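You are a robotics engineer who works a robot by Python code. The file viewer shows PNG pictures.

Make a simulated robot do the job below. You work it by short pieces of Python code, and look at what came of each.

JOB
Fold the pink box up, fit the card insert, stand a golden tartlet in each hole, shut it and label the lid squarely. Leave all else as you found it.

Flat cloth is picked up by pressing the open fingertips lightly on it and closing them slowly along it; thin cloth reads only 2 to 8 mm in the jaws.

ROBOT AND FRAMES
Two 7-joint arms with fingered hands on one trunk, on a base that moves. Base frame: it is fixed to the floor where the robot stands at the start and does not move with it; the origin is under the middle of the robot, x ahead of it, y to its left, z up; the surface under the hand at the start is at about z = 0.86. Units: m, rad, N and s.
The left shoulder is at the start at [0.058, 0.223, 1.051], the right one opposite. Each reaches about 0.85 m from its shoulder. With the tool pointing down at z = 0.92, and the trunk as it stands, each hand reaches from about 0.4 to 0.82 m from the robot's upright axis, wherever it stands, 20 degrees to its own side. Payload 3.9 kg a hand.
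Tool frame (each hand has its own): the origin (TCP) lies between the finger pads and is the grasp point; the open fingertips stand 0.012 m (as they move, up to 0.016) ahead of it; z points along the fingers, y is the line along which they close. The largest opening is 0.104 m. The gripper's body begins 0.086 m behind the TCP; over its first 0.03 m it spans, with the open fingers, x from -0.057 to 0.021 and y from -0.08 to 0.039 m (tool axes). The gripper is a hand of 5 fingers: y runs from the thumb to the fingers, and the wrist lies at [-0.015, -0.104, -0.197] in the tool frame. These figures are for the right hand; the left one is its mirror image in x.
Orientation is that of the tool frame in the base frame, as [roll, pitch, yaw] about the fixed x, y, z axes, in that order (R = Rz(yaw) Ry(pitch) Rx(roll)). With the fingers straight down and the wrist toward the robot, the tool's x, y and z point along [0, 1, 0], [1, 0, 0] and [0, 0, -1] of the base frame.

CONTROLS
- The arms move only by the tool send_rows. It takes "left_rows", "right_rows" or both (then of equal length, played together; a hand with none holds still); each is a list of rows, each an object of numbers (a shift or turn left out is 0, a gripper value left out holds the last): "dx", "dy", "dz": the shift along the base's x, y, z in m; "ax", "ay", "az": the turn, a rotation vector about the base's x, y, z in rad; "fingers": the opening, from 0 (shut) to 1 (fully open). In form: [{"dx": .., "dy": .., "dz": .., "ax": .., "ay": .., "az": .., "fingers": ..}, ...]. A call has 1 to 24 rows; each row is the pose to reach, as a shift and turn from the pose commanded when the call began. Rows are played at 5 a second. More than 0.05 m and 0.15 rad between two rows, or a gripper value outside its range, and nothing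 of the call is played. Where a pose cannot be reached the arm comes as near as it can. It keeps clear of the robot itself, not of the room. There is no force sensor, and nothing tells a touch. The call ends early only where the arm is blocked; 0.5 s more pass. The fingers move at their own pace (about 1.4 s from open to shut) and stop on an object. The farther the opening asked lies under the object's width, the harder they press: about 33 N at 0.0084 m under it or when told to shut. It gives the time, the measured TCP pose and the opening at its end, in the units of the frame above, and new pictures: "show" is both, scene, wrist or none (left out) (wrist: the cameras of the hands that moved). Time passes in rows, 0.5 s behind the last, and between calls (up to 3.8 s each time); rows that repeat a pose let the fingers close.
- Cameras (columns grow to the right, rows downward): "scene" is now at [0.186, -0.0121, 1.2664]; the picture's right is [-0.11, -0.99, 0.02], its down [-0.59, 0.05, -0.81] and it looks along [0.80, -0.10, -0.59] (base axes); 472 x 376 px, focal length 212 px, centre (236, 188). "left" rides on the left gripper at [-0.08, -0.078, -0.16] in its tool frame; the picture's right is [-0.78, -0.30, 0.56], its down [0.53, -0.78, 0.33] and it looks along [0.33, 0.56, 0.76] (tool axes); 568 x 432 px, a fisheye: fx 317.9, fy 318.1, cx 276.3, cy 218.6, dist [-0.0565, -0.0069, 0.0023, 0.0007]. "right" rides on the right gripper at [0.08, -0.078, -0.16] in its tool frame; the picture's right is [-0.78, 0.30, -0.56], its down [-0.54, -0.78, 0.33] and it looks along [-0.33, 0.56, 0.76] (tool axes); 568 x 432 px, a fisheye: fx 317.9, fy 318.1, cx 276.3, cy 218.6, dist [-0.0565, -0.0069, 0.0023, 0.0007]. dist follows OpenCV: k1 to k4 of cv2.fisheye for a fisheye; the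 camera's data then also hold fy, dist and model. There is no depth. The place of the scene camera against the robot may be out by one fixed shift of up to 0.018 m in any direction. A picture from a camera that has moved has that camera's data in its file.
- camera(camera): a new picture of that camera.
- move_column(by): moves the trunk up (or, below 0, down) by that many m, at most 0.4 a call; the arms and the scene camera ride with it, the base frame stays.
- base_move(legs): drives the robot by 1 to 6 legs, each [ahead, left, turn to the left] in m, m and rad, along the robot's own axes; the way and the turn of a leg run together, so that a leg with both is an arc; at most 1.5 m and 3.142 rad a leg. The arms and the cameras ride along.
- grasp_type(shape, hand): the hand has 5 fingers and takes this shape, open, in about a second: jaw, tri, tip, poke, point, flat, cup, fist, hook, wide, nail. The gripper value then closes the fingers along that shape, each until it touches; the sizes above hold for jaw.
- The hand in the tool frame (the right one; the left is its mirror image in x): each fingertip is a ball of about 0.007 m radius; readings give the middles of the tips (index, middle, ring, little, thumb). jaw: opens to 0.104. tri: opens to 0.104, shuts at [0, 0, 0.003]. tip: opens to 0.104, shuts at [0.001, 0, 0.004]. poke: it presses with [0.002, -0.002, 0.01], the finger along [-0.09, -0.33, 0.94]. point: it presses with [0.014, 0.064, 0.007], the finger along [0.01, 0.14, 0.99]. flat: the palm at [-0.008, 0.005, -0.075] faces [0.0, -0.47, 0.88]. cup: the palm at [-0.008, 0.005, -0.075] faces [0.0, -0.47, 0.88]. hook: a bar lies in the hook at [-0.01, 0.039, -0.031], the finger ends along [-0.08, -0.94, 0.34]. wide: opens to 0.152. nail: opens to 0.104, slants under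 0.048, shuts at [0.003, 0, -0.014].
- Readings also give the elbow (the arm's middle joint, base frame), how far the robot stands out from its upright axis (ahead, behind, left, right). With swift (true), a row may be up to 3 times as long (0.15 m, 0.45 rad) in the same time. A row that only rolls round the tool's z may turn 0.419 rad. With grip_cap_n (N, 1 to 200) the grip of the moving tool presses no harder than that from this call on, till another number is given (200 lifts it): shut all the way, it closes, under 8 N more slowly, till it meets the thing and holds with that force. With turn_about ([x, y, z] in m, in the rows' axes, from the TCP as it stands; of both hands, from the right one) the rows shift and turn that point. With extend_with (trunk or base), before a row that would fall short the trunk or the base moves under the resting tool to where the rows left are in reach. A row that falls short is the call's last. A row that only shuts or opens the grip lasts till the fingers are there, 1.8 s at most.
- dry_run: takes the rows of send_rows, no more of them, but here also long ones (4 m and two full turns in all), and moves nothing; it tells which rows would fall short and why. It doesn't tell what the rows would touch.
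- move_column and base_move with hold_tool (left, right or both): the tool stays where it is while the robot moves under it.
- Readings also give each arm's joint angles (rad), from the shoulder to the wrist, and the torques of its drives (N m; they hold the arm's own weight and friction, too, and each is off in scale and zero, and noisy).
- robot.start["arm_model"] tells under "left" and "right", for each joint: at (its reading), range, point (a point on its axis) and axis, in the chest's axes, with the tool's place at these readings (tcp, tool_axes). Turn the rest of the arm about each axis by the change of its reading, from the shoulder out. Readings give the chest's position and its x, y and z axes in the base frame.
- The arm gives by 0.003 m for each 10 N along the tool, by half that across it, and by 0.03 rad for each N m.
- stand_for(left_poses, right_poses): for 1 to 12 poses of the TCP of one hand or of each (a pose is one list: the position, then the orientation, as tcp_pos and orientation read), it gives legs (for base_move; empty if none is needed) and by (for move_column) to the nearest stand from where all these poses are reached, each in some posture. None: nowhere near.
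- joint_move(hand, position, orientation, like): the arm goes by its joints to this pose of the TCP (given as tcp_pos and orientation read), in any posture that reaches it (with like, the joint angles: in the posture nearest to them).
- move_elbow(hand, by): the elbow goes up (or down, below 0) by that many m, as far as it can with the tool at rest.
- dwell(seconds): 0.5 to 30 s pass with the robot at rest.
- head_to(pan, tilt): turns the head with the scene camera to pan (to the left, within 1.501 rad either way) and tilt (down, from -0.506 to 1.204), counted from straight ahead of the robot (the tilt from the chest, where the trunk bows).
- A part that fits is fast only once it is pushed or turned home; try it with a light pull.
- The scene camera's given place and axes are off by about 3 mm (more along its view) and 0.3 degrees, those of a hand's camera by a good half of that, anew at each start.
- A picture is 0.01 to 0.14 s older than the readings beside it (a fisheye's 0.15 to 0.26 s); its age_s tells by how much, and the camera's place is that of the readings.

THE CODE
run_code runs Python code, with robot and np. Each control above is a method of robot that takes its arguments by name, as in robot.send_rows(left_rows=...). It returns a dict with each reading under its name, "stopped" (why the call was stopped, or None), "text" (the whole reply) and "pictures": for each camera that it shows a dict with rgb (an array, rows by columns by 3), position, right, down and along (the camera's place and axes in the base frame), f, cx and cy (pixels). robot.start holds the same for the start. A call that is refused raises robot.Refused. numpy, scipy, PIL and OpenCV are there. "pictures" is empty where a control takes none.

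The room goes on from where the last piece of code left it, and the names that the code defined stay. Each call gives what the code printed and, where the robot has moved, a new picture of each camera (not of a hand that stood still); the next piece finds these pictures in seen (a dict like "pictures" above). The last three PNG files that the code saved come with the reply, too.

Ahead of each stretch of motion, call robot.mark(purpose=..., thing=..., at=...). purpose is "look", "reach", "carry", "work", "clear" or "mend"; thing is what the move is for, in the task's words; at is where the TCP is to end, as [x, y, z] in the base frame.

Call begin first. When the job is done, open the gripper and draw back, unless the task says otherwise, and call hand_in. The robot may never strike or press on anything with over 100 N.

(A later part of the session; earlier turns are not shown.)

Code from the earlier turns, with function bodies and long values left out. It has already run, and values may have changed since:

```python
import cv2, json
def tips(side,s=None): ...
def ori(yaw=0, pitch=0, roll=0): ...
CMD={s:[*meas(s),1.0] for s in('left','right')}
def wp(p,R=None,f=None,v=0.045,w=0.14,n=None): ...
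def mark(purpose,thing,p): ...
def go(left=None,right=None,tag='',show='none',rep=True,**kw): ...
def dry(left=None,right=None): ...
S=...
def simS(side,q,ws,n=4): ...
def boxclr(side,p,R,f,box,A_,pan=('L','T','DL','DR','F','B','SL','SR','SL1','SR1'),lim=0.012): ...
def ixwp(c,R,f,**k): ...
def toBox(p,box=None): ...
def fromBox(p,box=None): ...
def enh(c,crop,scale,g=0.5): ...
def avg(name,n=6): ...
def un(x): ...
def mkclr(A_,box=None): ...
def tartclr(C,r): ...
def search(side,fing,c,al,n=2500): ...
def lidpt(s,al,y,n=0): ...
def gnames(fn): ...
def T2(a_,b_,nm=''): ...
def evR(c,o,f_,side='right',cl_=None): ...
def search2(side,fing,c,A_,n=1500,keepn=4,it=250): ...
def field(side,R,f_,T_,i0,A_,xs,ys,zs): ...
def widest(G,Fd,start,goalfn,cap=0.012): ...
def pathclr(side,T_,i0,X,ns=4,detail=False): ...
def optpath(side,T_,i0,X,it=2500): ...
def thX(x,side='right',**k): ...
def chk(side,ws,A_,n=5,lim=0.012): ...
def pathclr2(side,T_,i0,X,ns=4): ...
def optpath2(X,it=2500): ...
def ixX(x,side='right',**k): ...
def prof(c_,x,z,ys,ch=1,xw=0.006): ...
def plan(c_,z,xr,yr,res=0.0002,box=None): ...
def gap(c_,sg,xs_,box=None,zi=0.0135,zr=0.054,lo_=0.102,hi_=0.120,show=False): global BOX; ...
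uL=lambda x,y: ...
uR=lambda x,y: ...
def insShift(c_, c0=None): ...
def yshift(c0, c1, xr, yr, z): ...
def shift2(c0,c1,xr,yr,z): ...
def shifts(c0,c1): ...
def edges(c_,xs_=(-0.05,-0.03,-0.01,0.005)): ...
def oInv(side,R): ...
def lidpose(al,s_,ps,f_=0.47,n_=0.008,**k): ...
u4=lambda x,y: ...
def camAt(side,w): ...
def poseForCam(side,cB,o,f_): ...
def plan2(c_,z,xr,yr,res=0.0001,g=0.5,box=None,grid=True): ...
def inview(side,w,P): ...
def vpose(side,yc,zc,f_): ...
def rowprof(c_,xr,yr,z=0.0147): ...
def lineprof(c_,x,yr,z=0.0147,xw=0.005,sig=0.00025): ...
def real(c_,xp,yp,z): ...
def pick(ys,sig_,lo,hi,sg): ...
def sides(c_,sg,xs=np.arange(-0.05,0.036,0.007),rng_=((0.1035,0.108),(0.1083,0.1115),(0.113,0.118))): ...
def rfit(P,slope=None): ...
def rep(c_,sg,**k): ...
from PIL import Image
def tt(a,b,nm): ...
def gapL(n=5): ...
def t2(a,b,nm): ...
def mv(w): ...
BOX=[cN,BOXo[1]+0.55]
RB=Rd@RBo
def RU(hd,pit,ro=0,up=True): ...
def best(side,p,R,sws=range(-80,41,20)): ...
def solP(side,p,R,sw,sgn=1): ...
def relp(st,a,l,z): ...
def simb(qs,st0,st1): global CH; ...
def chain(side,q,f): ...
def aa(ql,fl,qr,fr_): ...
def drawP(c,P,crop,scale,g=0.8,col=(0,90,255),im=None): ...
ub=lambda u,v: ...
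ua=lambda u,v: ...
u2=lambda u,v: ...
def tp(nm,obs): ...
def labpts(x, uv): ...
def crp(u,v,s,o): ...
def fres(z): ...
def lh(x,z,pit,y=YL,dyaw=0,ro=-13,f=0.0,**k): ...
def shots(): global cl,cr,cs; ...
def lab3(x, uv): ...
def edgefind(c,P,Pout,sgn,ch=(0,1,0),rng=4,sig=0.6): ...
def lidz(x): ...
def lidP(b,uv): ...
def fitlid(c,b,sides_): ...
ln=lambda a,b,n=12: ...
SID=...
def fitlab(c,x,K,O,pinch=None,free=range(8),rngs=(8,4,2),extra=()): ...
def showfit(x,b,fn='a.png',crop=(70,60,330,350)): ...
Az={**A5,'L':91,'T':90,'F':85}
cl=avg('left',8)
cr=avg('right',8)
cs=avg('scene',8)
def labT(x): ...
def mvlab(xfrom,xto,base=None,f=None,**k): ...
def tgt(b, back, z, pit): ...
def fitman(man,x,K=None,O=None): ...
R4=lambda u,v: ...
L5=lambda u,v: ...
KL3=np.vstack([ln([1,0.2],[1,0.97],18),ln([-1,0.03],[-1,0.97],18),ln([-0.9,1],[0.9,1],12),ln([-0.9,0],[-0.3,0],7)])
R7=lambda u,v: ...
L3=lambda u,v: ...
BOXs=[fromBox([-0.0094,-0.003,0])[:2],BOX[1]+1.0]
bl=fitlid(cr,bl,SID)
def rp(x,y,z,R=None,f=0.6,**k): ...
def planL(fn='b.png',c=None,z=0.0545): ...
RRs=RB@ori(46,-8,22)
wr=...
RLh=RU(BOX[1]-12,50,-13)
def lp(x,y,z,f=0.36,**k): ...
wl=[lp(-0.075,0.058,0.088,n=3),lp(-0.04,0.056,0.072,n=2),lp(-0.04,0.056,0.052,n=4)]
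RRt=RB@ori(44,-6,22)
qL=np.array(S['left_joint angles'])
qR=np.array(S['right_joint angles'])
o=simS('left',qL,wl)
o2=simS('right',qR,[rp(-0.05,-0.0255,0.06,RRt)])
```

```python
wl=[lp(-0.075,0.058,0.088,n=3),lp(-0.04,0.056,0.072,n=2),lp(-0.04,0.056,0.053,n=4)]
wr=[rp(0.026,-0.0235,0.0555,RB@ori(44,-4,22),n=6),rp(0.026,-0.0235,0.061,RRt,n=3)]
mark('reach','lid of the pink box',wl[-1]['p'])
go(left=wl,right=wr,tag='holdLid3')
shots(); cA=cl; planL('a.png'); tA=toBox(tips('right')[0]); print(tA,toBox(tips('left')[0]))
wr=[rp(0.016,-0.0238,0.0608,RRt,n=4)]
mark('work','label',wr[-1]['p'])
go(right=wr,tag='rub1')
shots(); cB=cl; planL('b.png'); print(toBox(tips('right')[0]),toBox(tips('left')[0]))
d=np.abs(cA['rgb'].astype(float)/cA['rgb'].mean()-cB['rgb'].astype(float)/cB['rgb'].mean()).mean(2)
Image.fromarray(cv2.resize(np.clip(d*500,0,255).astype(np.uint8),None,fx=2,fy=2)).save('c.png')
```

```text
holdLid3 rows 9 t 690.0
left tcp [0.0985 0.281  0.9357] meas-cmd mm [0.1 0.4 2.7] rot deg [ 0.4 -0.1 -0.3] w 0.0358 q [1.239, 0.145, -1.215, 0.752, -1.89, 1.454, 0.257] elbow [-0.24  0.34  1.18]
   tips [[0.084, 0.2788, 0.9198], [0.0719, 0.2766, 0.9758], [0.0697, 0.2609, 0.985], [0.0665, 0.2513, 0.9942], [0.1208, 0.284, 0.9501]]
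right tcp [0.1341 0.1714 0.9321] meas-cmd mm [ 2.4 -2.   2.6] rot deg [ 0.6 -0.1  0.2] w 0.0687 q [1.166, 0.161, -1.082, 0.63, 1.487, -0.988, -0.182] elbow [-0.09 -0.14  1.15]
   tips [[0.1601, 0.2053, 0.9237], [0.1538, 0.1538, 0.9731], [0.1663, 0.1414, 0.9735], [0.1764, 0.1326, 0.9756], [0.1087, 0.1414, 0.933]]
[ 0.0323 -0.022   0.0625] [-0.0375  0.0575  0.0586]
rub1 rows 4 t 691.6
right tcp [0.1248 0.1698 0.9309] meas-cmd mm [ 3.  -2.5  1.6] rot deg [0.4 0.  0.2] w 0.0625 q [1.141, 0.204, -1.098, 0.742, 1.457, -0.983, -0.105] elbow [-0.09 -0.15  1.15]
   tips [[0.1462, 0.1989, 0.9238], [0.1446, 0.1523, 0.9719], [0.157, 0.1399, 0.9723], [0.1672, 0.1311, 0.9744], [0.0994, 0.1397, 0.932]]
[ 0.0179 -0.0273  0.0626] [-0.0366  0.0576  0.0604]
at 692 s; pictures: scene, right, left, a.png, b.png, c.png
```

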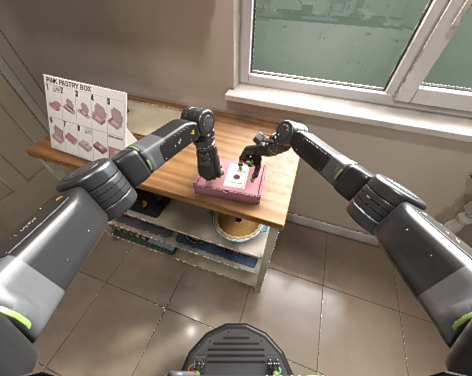

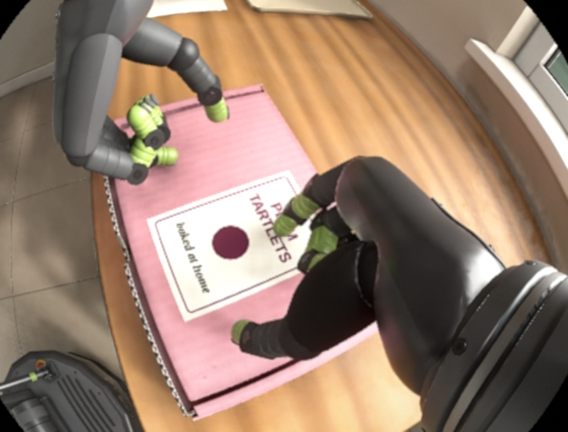

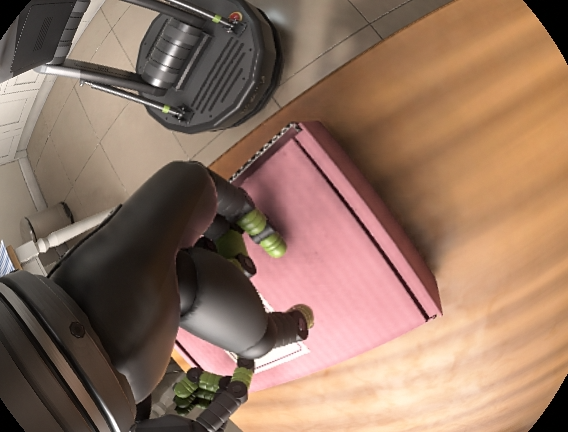

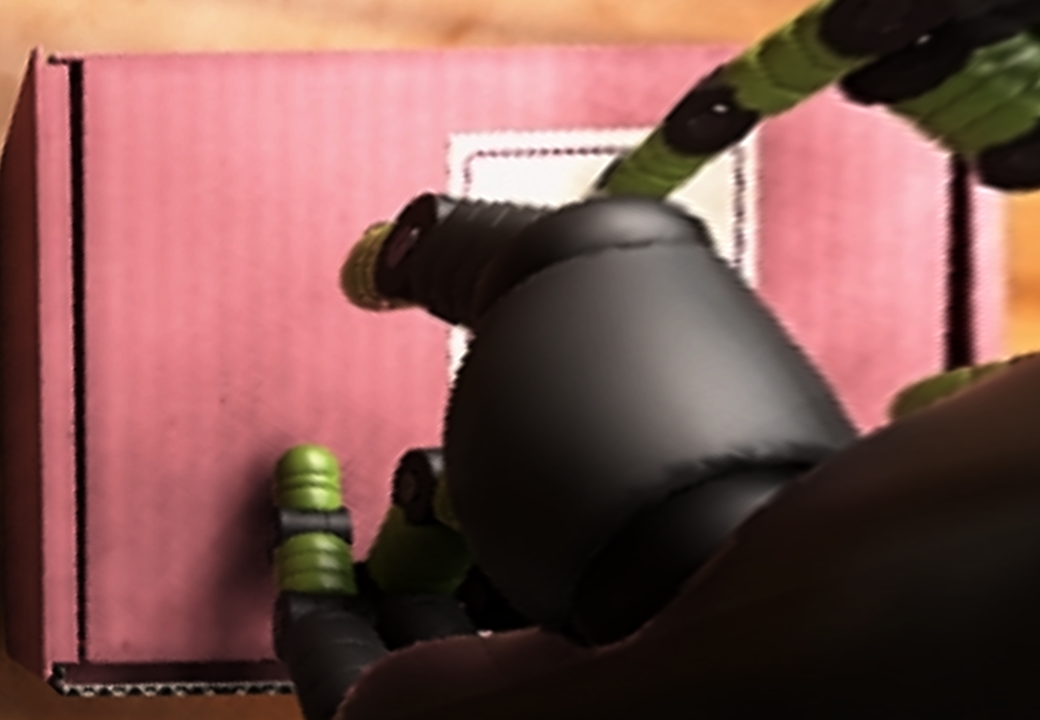

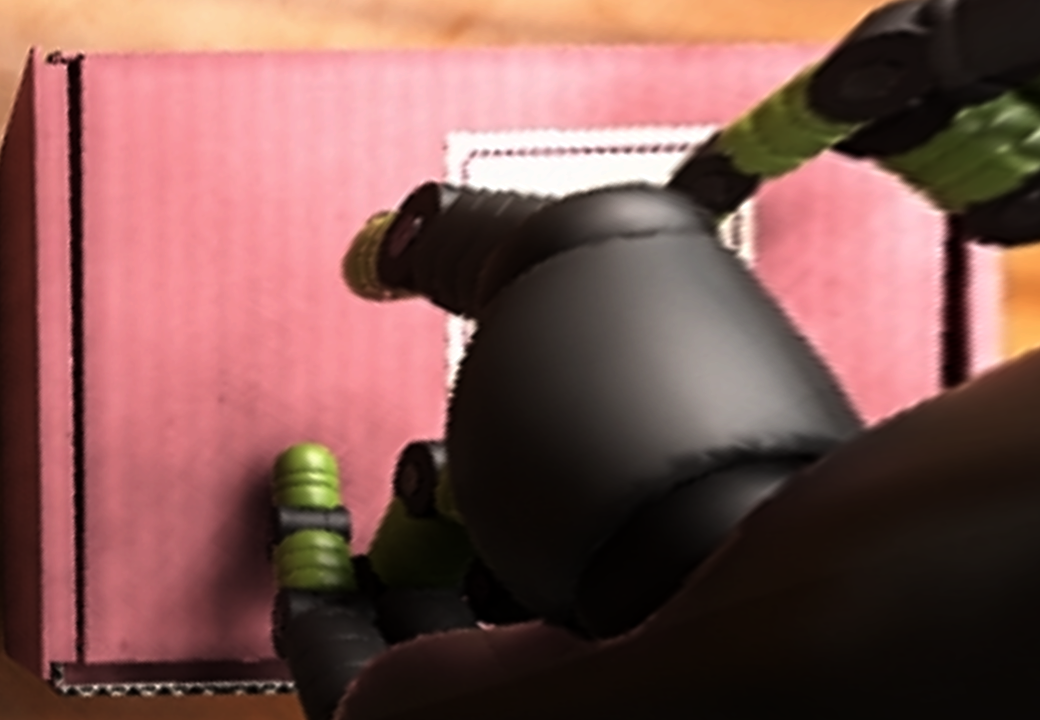

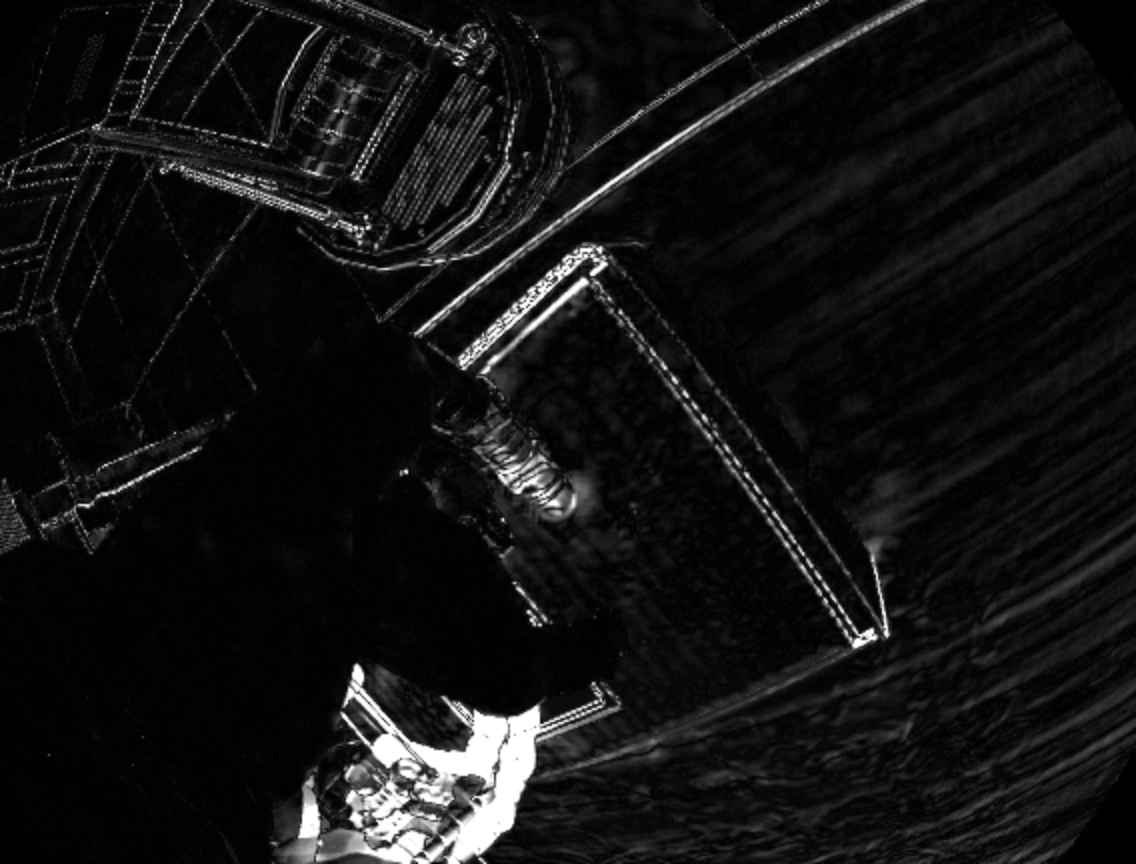

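```python
wr=[rp(-0.02,-0.0245,0.0595,RRt,n=4),rp(-0.06,-0.0255,0.058,RRs,n=4)]
print(dry(right=wr))
mark('work','label',wr[-1]['p'])
go(right=wr,tag='rub2')
print(toBox(tips('right')[0]),toBox(tips('left')[0]))
pL,RL_,fL=CMD['left']
wl=[wp(pL+[0,0,0.02],RL_,0.36,n=1),wp(pL+RB@[-0.05,0.03,0.075],RU(BOX[1]-12,42,-13),0.5,n=3),wp(fromBox([-0.15,0.14,0.17]),RU(BOX[1]-14,34,-13),0.7,n=4)]
wr=[rp(-0.06,-0.0255,0.078,RRs,n=1),rp(-0.055,-0.07,0.125,RRs,0.7,n=3),rp(-0.06,-0.14,0.185,RB@ori(44,-5,20),0.8,n=4)]
qL=np.array(S['left_joint angles']); qR=np.array(S['right_joint angles']); o=simS('left',qL,wl); o2=simS('right',qR,wr); print(o,o2,aa(o[0],0.7,o2[0],0.8),dry(left=wl,right=wr))
```

```text
right every row is in reach
True
rub2 rows 8 t 693.8
right tcp [0.0534 0.1607 0.9302] meas-cmd mm [ 5.6 -2.9  2.5] rot deg [ 0.6 -0.1 -0.2] w 0.0637 q [1.075, 0.375, -1.196, 1.187, 1.372, -0.979, 0.19] elbow [-0.09 -0.21  1.13]
   tips [[0.0744, 0.1914, 0.9222], [0.0746, 0.1449, 0.9712], [0.0876, 0.133, 0.9716], [0.0981, 0.1247, 0.9737], [0.0292, 0.1296, 0.9324]]
[-0.0543 -0.0288  0.061 ] [-0.0372  0.057   0.059 ]
left every row is in reach
right every row is in reach
(array([ 1.0854,  0.8349, -1.0556,  1.7666, -1.837 ,  1.3978,  0.4815]), {}, 0.51, 0.0, 1.5, -19) (array([ 1.1655,  0.7665, -1.0887,  1.6368,  1.4517, -1.1464,  0.3393]), {}, 0.77, 0.0, -0.99, -19) 0.27 True
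at 694 s; pictures: scene, right
```

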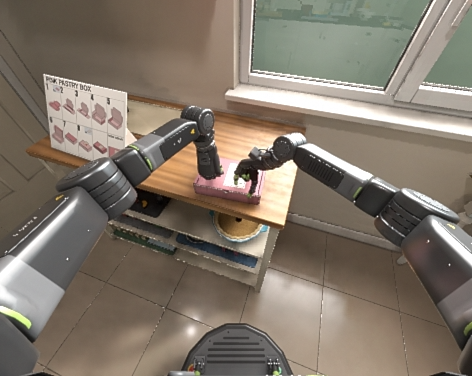

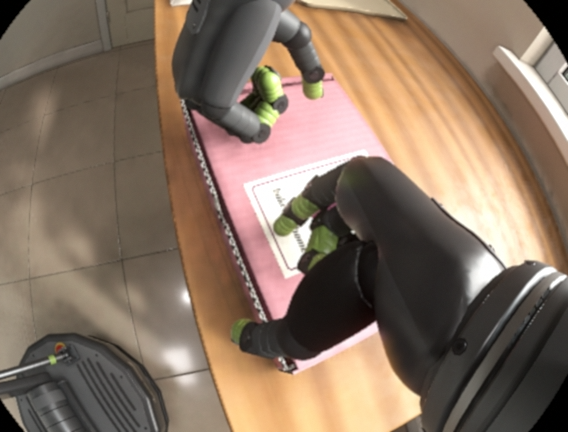

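```python
print(wl, wr)
mark('clear','pink box',wl[-1]['p'])
r=go(left=wl,right=wr,tag='clear')
```

```text
[{'p': array([0.0985, 0.2807, 0.953 ]), 'R': array([[ 0.0471, -0.7689,  0.6376],
       [-0.9884, -0.1283, -0.0817],
       [ 0.1446, -0.6263, -0.766 ]]), 'f': 0.36, 'v': 0.045, 'w': 0.14, 'n': 1}, {'p': array([0.0462, 0.3065, 1.008 ]), 'R': array([[ 0.0255, -0.6753,  0.7371],
       [-0.9856, -0.1403, -0.0944],
       [ 0.1672, -0.7241, -0.6691]]), 'f': 0.5, 'v': 0.045, 'w': 0.14, 'n': 3}, {'p': array([-0.0348,  0.3518,  1.0312]), 'R': array([[-0.0333, -0.5741,  0.8181],
       [-0.9819, -0.1339, -0.134 ],
       [ 0.1865, -0.8078, -0.5592]]), 'f': 0.7, 'v': 0.045, 'w': 0.14, 'n': 4}] [{'p': array([0.0478, 0.1636, 0.9477]), 'R': array([[-0.7175,  0.5869, -0.3752],
       [ 0.5873,  0.7993,  0.1273],
       [ 0.3746, -0.129 , -0.9182]]), 'f': 0.6, 'v': 0.045, 'w': 0.14, 'n': 1}, {'p': array([0.0533, 0.1154, 0.9954]), 'R': array([[-0.7175,  0.5869, -0.3752],
       [ 0.5873,  0.7993,  0.1273],
       [ 0.3746, -0.129 , -0.9182]]), 'f': 0.7, 'v': 0.045, 'w': 0.14, 'n': 3}, {'p': array([0.0484, 0.0424, 1.0539]), 'R': array([[-0.706 ,  0.6351, -0.3135],
       [ 0.6202,  0.7681,  0.1594],
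       [ 0.342 , -0.0819, -0.9361]]), 'f': 0.8, 'v': 0.045, 'w': 0.14, 'n': 4}]
clear rows 8 t 696.5
left tcp [-0.0358  0.3523  1.0317] meas-cmd mm [-0.9  0.5  0.5] rot deg [ 0.2 -0.2 -0. ] w 0.074 q [1.089, 0.845, -1.063, 1.787, -1.841, 1.393, 0.494] elbow [-0.41  0.5   1.18]
   tips [[-0.0573, 0.3468, 0.9942], [-0.0721, 0.3503, 1.0623], [-0.0778, 0.3353, 1.0719], [-0.0837, 0.3263, 1.0803], [-0.0083, 0.3572, 1.0664]]
right tcp [0.0509 0.0401 1.0527] meas-cmd mm [ 2.5 -2.3 -1.2] rot deg [-0.1  0.5  0.3] w 0.0844 q [1.162, 0.775, -1.079, 1.634, 1.464, -1.155, 0.321] elbow [-0.1  -0.33  1.19]
   tips [[0.0804, 0.0779, 1.0448], [0.0694, 0.0233, 1.0946], [0.0818, 0.0109, 1.0956], [0.0918, 0.0021, 1.0982], [0.019, 0.0019, 1.0536]]
at 697 s; pictures: scene, right, left
```

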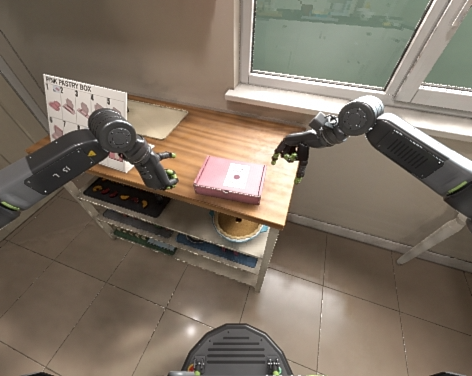

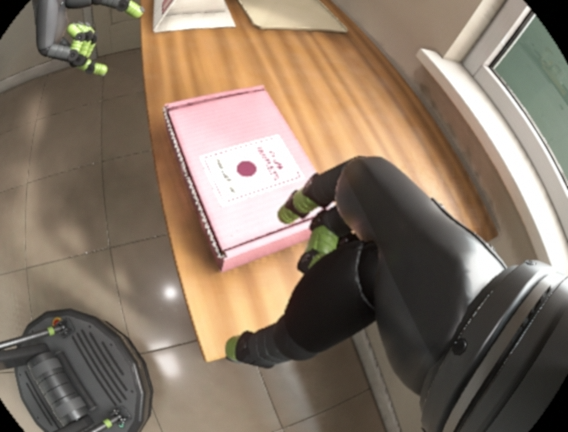

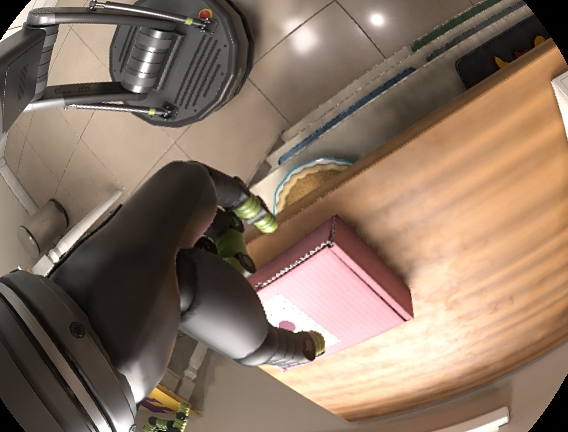

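```python
shots()
planL('a.png',c=cr)
from PIL import Image
im=Image.fromarray(cs['rgb']).crop((20,50,330,280)).resize((1240,920),Image.LANCZOS); im.save('b.png')
im=Image.fromarray(cr['rgb']).crop((140,60,360,290)).resize((880,920),Image.LANCZOS); im.save('c.png')
```

```text
at 697 s; pictures: a.png, b.png, c.png
```

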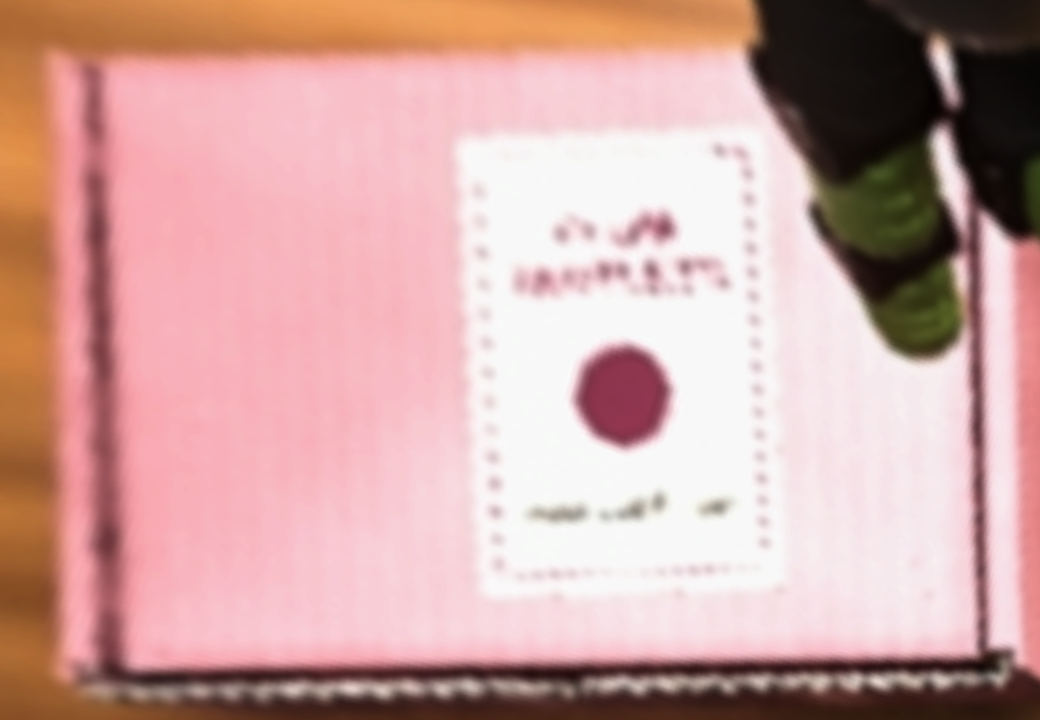

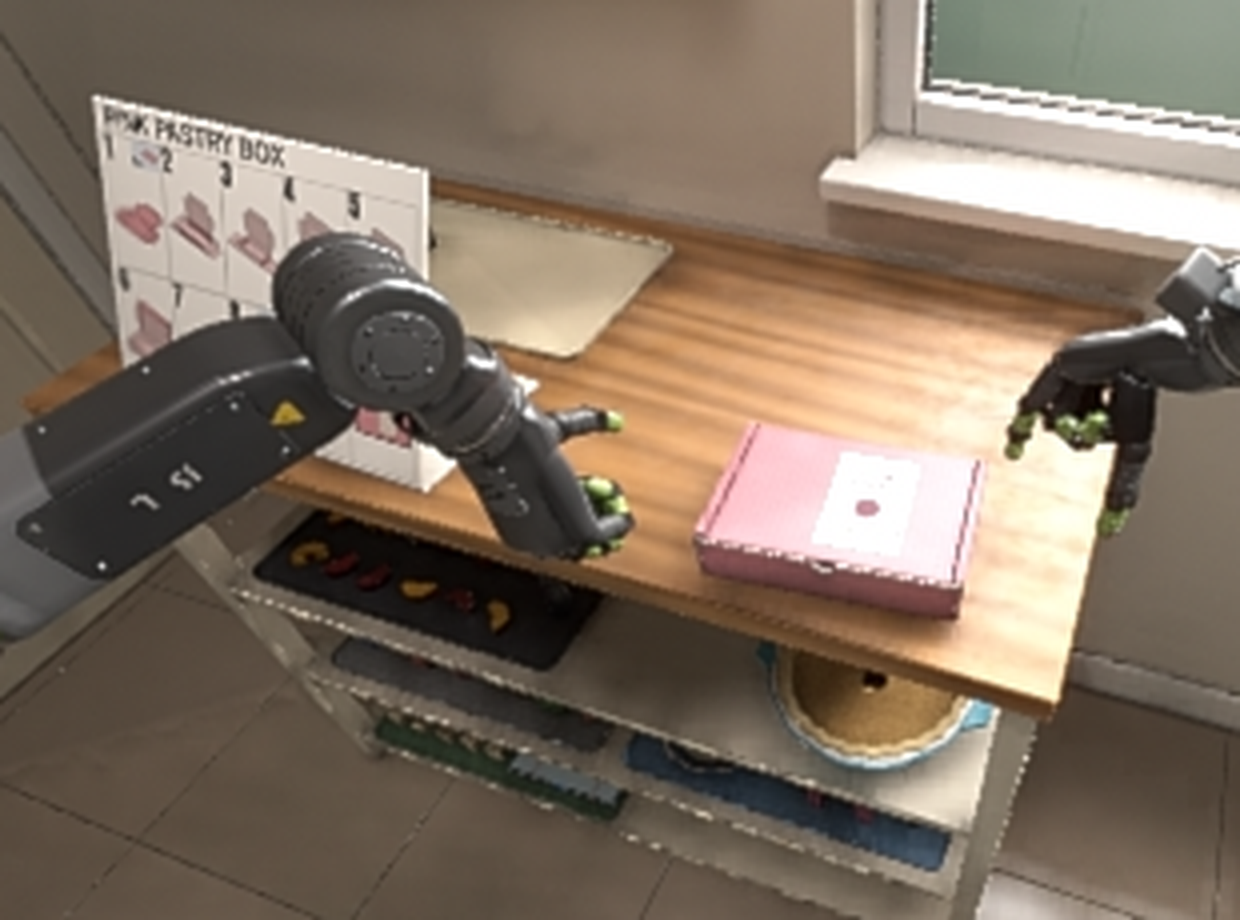

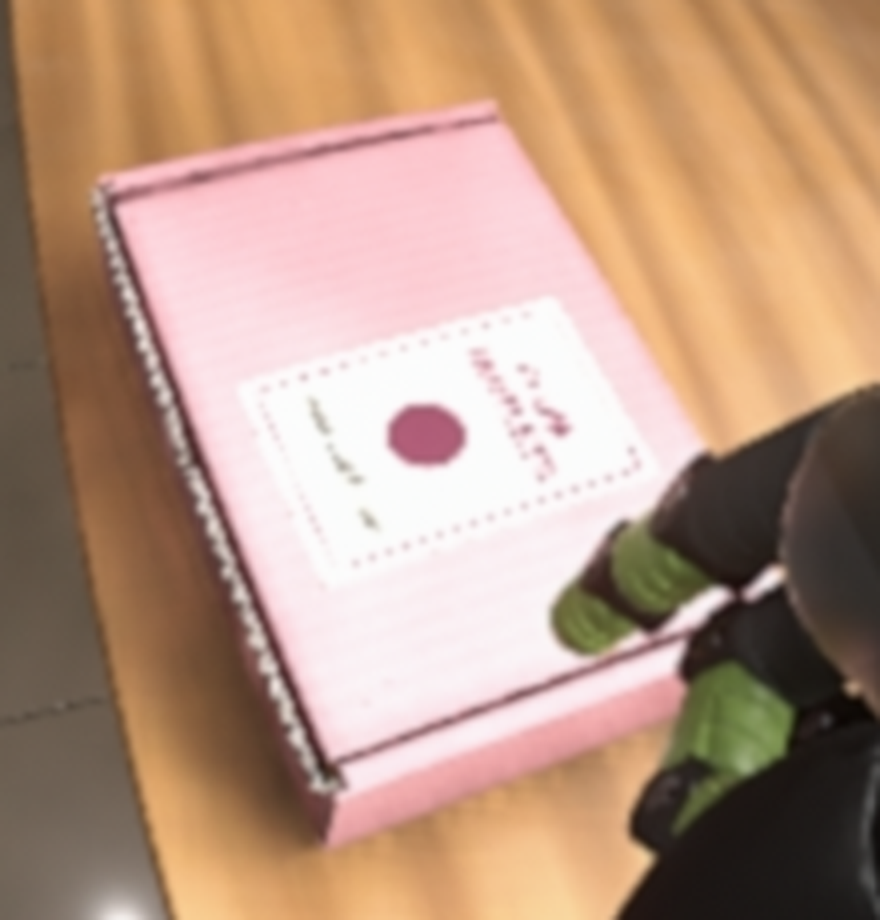

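```python
cr=avg('right',8)
print(bl, [ (s[0][0], s[0][-1], s[1]) for s in SID])
print(KL3[:3], KL3[-3:], len(KL3))
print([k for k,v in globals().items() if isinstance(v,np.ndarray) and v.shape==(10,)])
im=plan(cr,0.0545,(-0.10,0.08),(-0.13,0.13),0.00025)
g=im.astype(float)
import cv2
from scipy.ndimage import gaussian_filter
G=gaussian_filter(g[...,1],2)
def line_v(x0,y0,y1,sign,rng=25,mode='edge'):
    P=[]
    for y in range(y0,y1,6):
        seg=G[y,x0-rng:x0+rng]
        if mode=='edge': d=sign*np.gradient(seg)
        else: d=-seg
        i=np.argmax(d[1:-1])+1
        a,b,c=d[i-1:i+2]; P.append((y,x0-rng+i+0.5*(a-c)/(a-2*b+c+1e-9)))
    P=np.array(P); k=np.polyfit(P[:,0],P[:,1],1); return np.degrees(np.arctan(k[0])).round(2), np.std(P[:,1]-np.polyval(k,P[:,0])).round(2)
def line_h(y0,x0,x1,sign,rng=20):
    P=[]
    for x in range(x0,x1,6):
        d=sign*np.gradient(G[y0-rng:y0+rng,x]); i=np.argmax(d[1:-1])+1
        a,b,c=d[i-1:i+2]; P.append((x,y0-rng+i+0.5*(a-c)/(a-2*b+c+1e-9)))
    P=np.array(P); k=np.polyfit(P[:,0],P[:,1],1); return -np.degrees(np.arctan(k[0])).round(2), np.std(P[:,1]-np.polyval(k,P[:,0])).round(2)
print('label left',line_v(470,150,580,1,20),'right',line_v(778,330,570,-1,15))
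print('label far',line_h(133,480,740,1,14),'near',line_h(595,500,770,-1,12))
print('lid left',line_v(100,80,650,1,20,'dark'),'right',line_v(978,300,640,1,15,'dark'))
print('lid far',line_h(52,120,720,1,14),'near',line_h(660,140,970,-1,16))
```

```text
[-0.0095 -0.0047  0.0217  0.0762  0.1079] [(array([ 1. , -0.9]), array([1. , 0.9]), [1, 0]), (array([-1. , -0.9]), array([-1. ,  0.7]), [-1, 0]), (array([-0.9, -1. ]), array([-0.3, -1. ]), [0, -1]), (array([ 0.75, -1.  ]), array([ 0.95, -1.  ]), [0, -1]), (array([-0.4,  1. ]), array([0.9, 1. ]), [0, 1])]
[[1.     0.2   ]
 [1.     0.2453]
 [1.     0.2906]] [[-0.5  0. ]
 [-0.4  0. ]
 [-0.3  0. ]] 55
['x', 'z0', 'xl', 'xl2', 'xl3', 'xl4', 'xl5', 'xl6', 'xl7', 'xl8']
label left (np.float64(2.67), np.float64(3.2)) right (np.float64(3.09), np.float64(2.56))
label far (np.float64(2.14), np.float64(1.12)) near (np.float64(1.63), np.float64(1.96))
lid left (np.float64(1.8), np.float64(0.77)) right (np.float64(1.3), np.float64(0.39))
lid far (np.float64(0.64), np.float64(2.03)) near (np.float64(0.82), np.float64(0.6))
at 697 s; pictures: none, as the robot has not moved
```

Request:
hand_in()

```text
Handed in.
```

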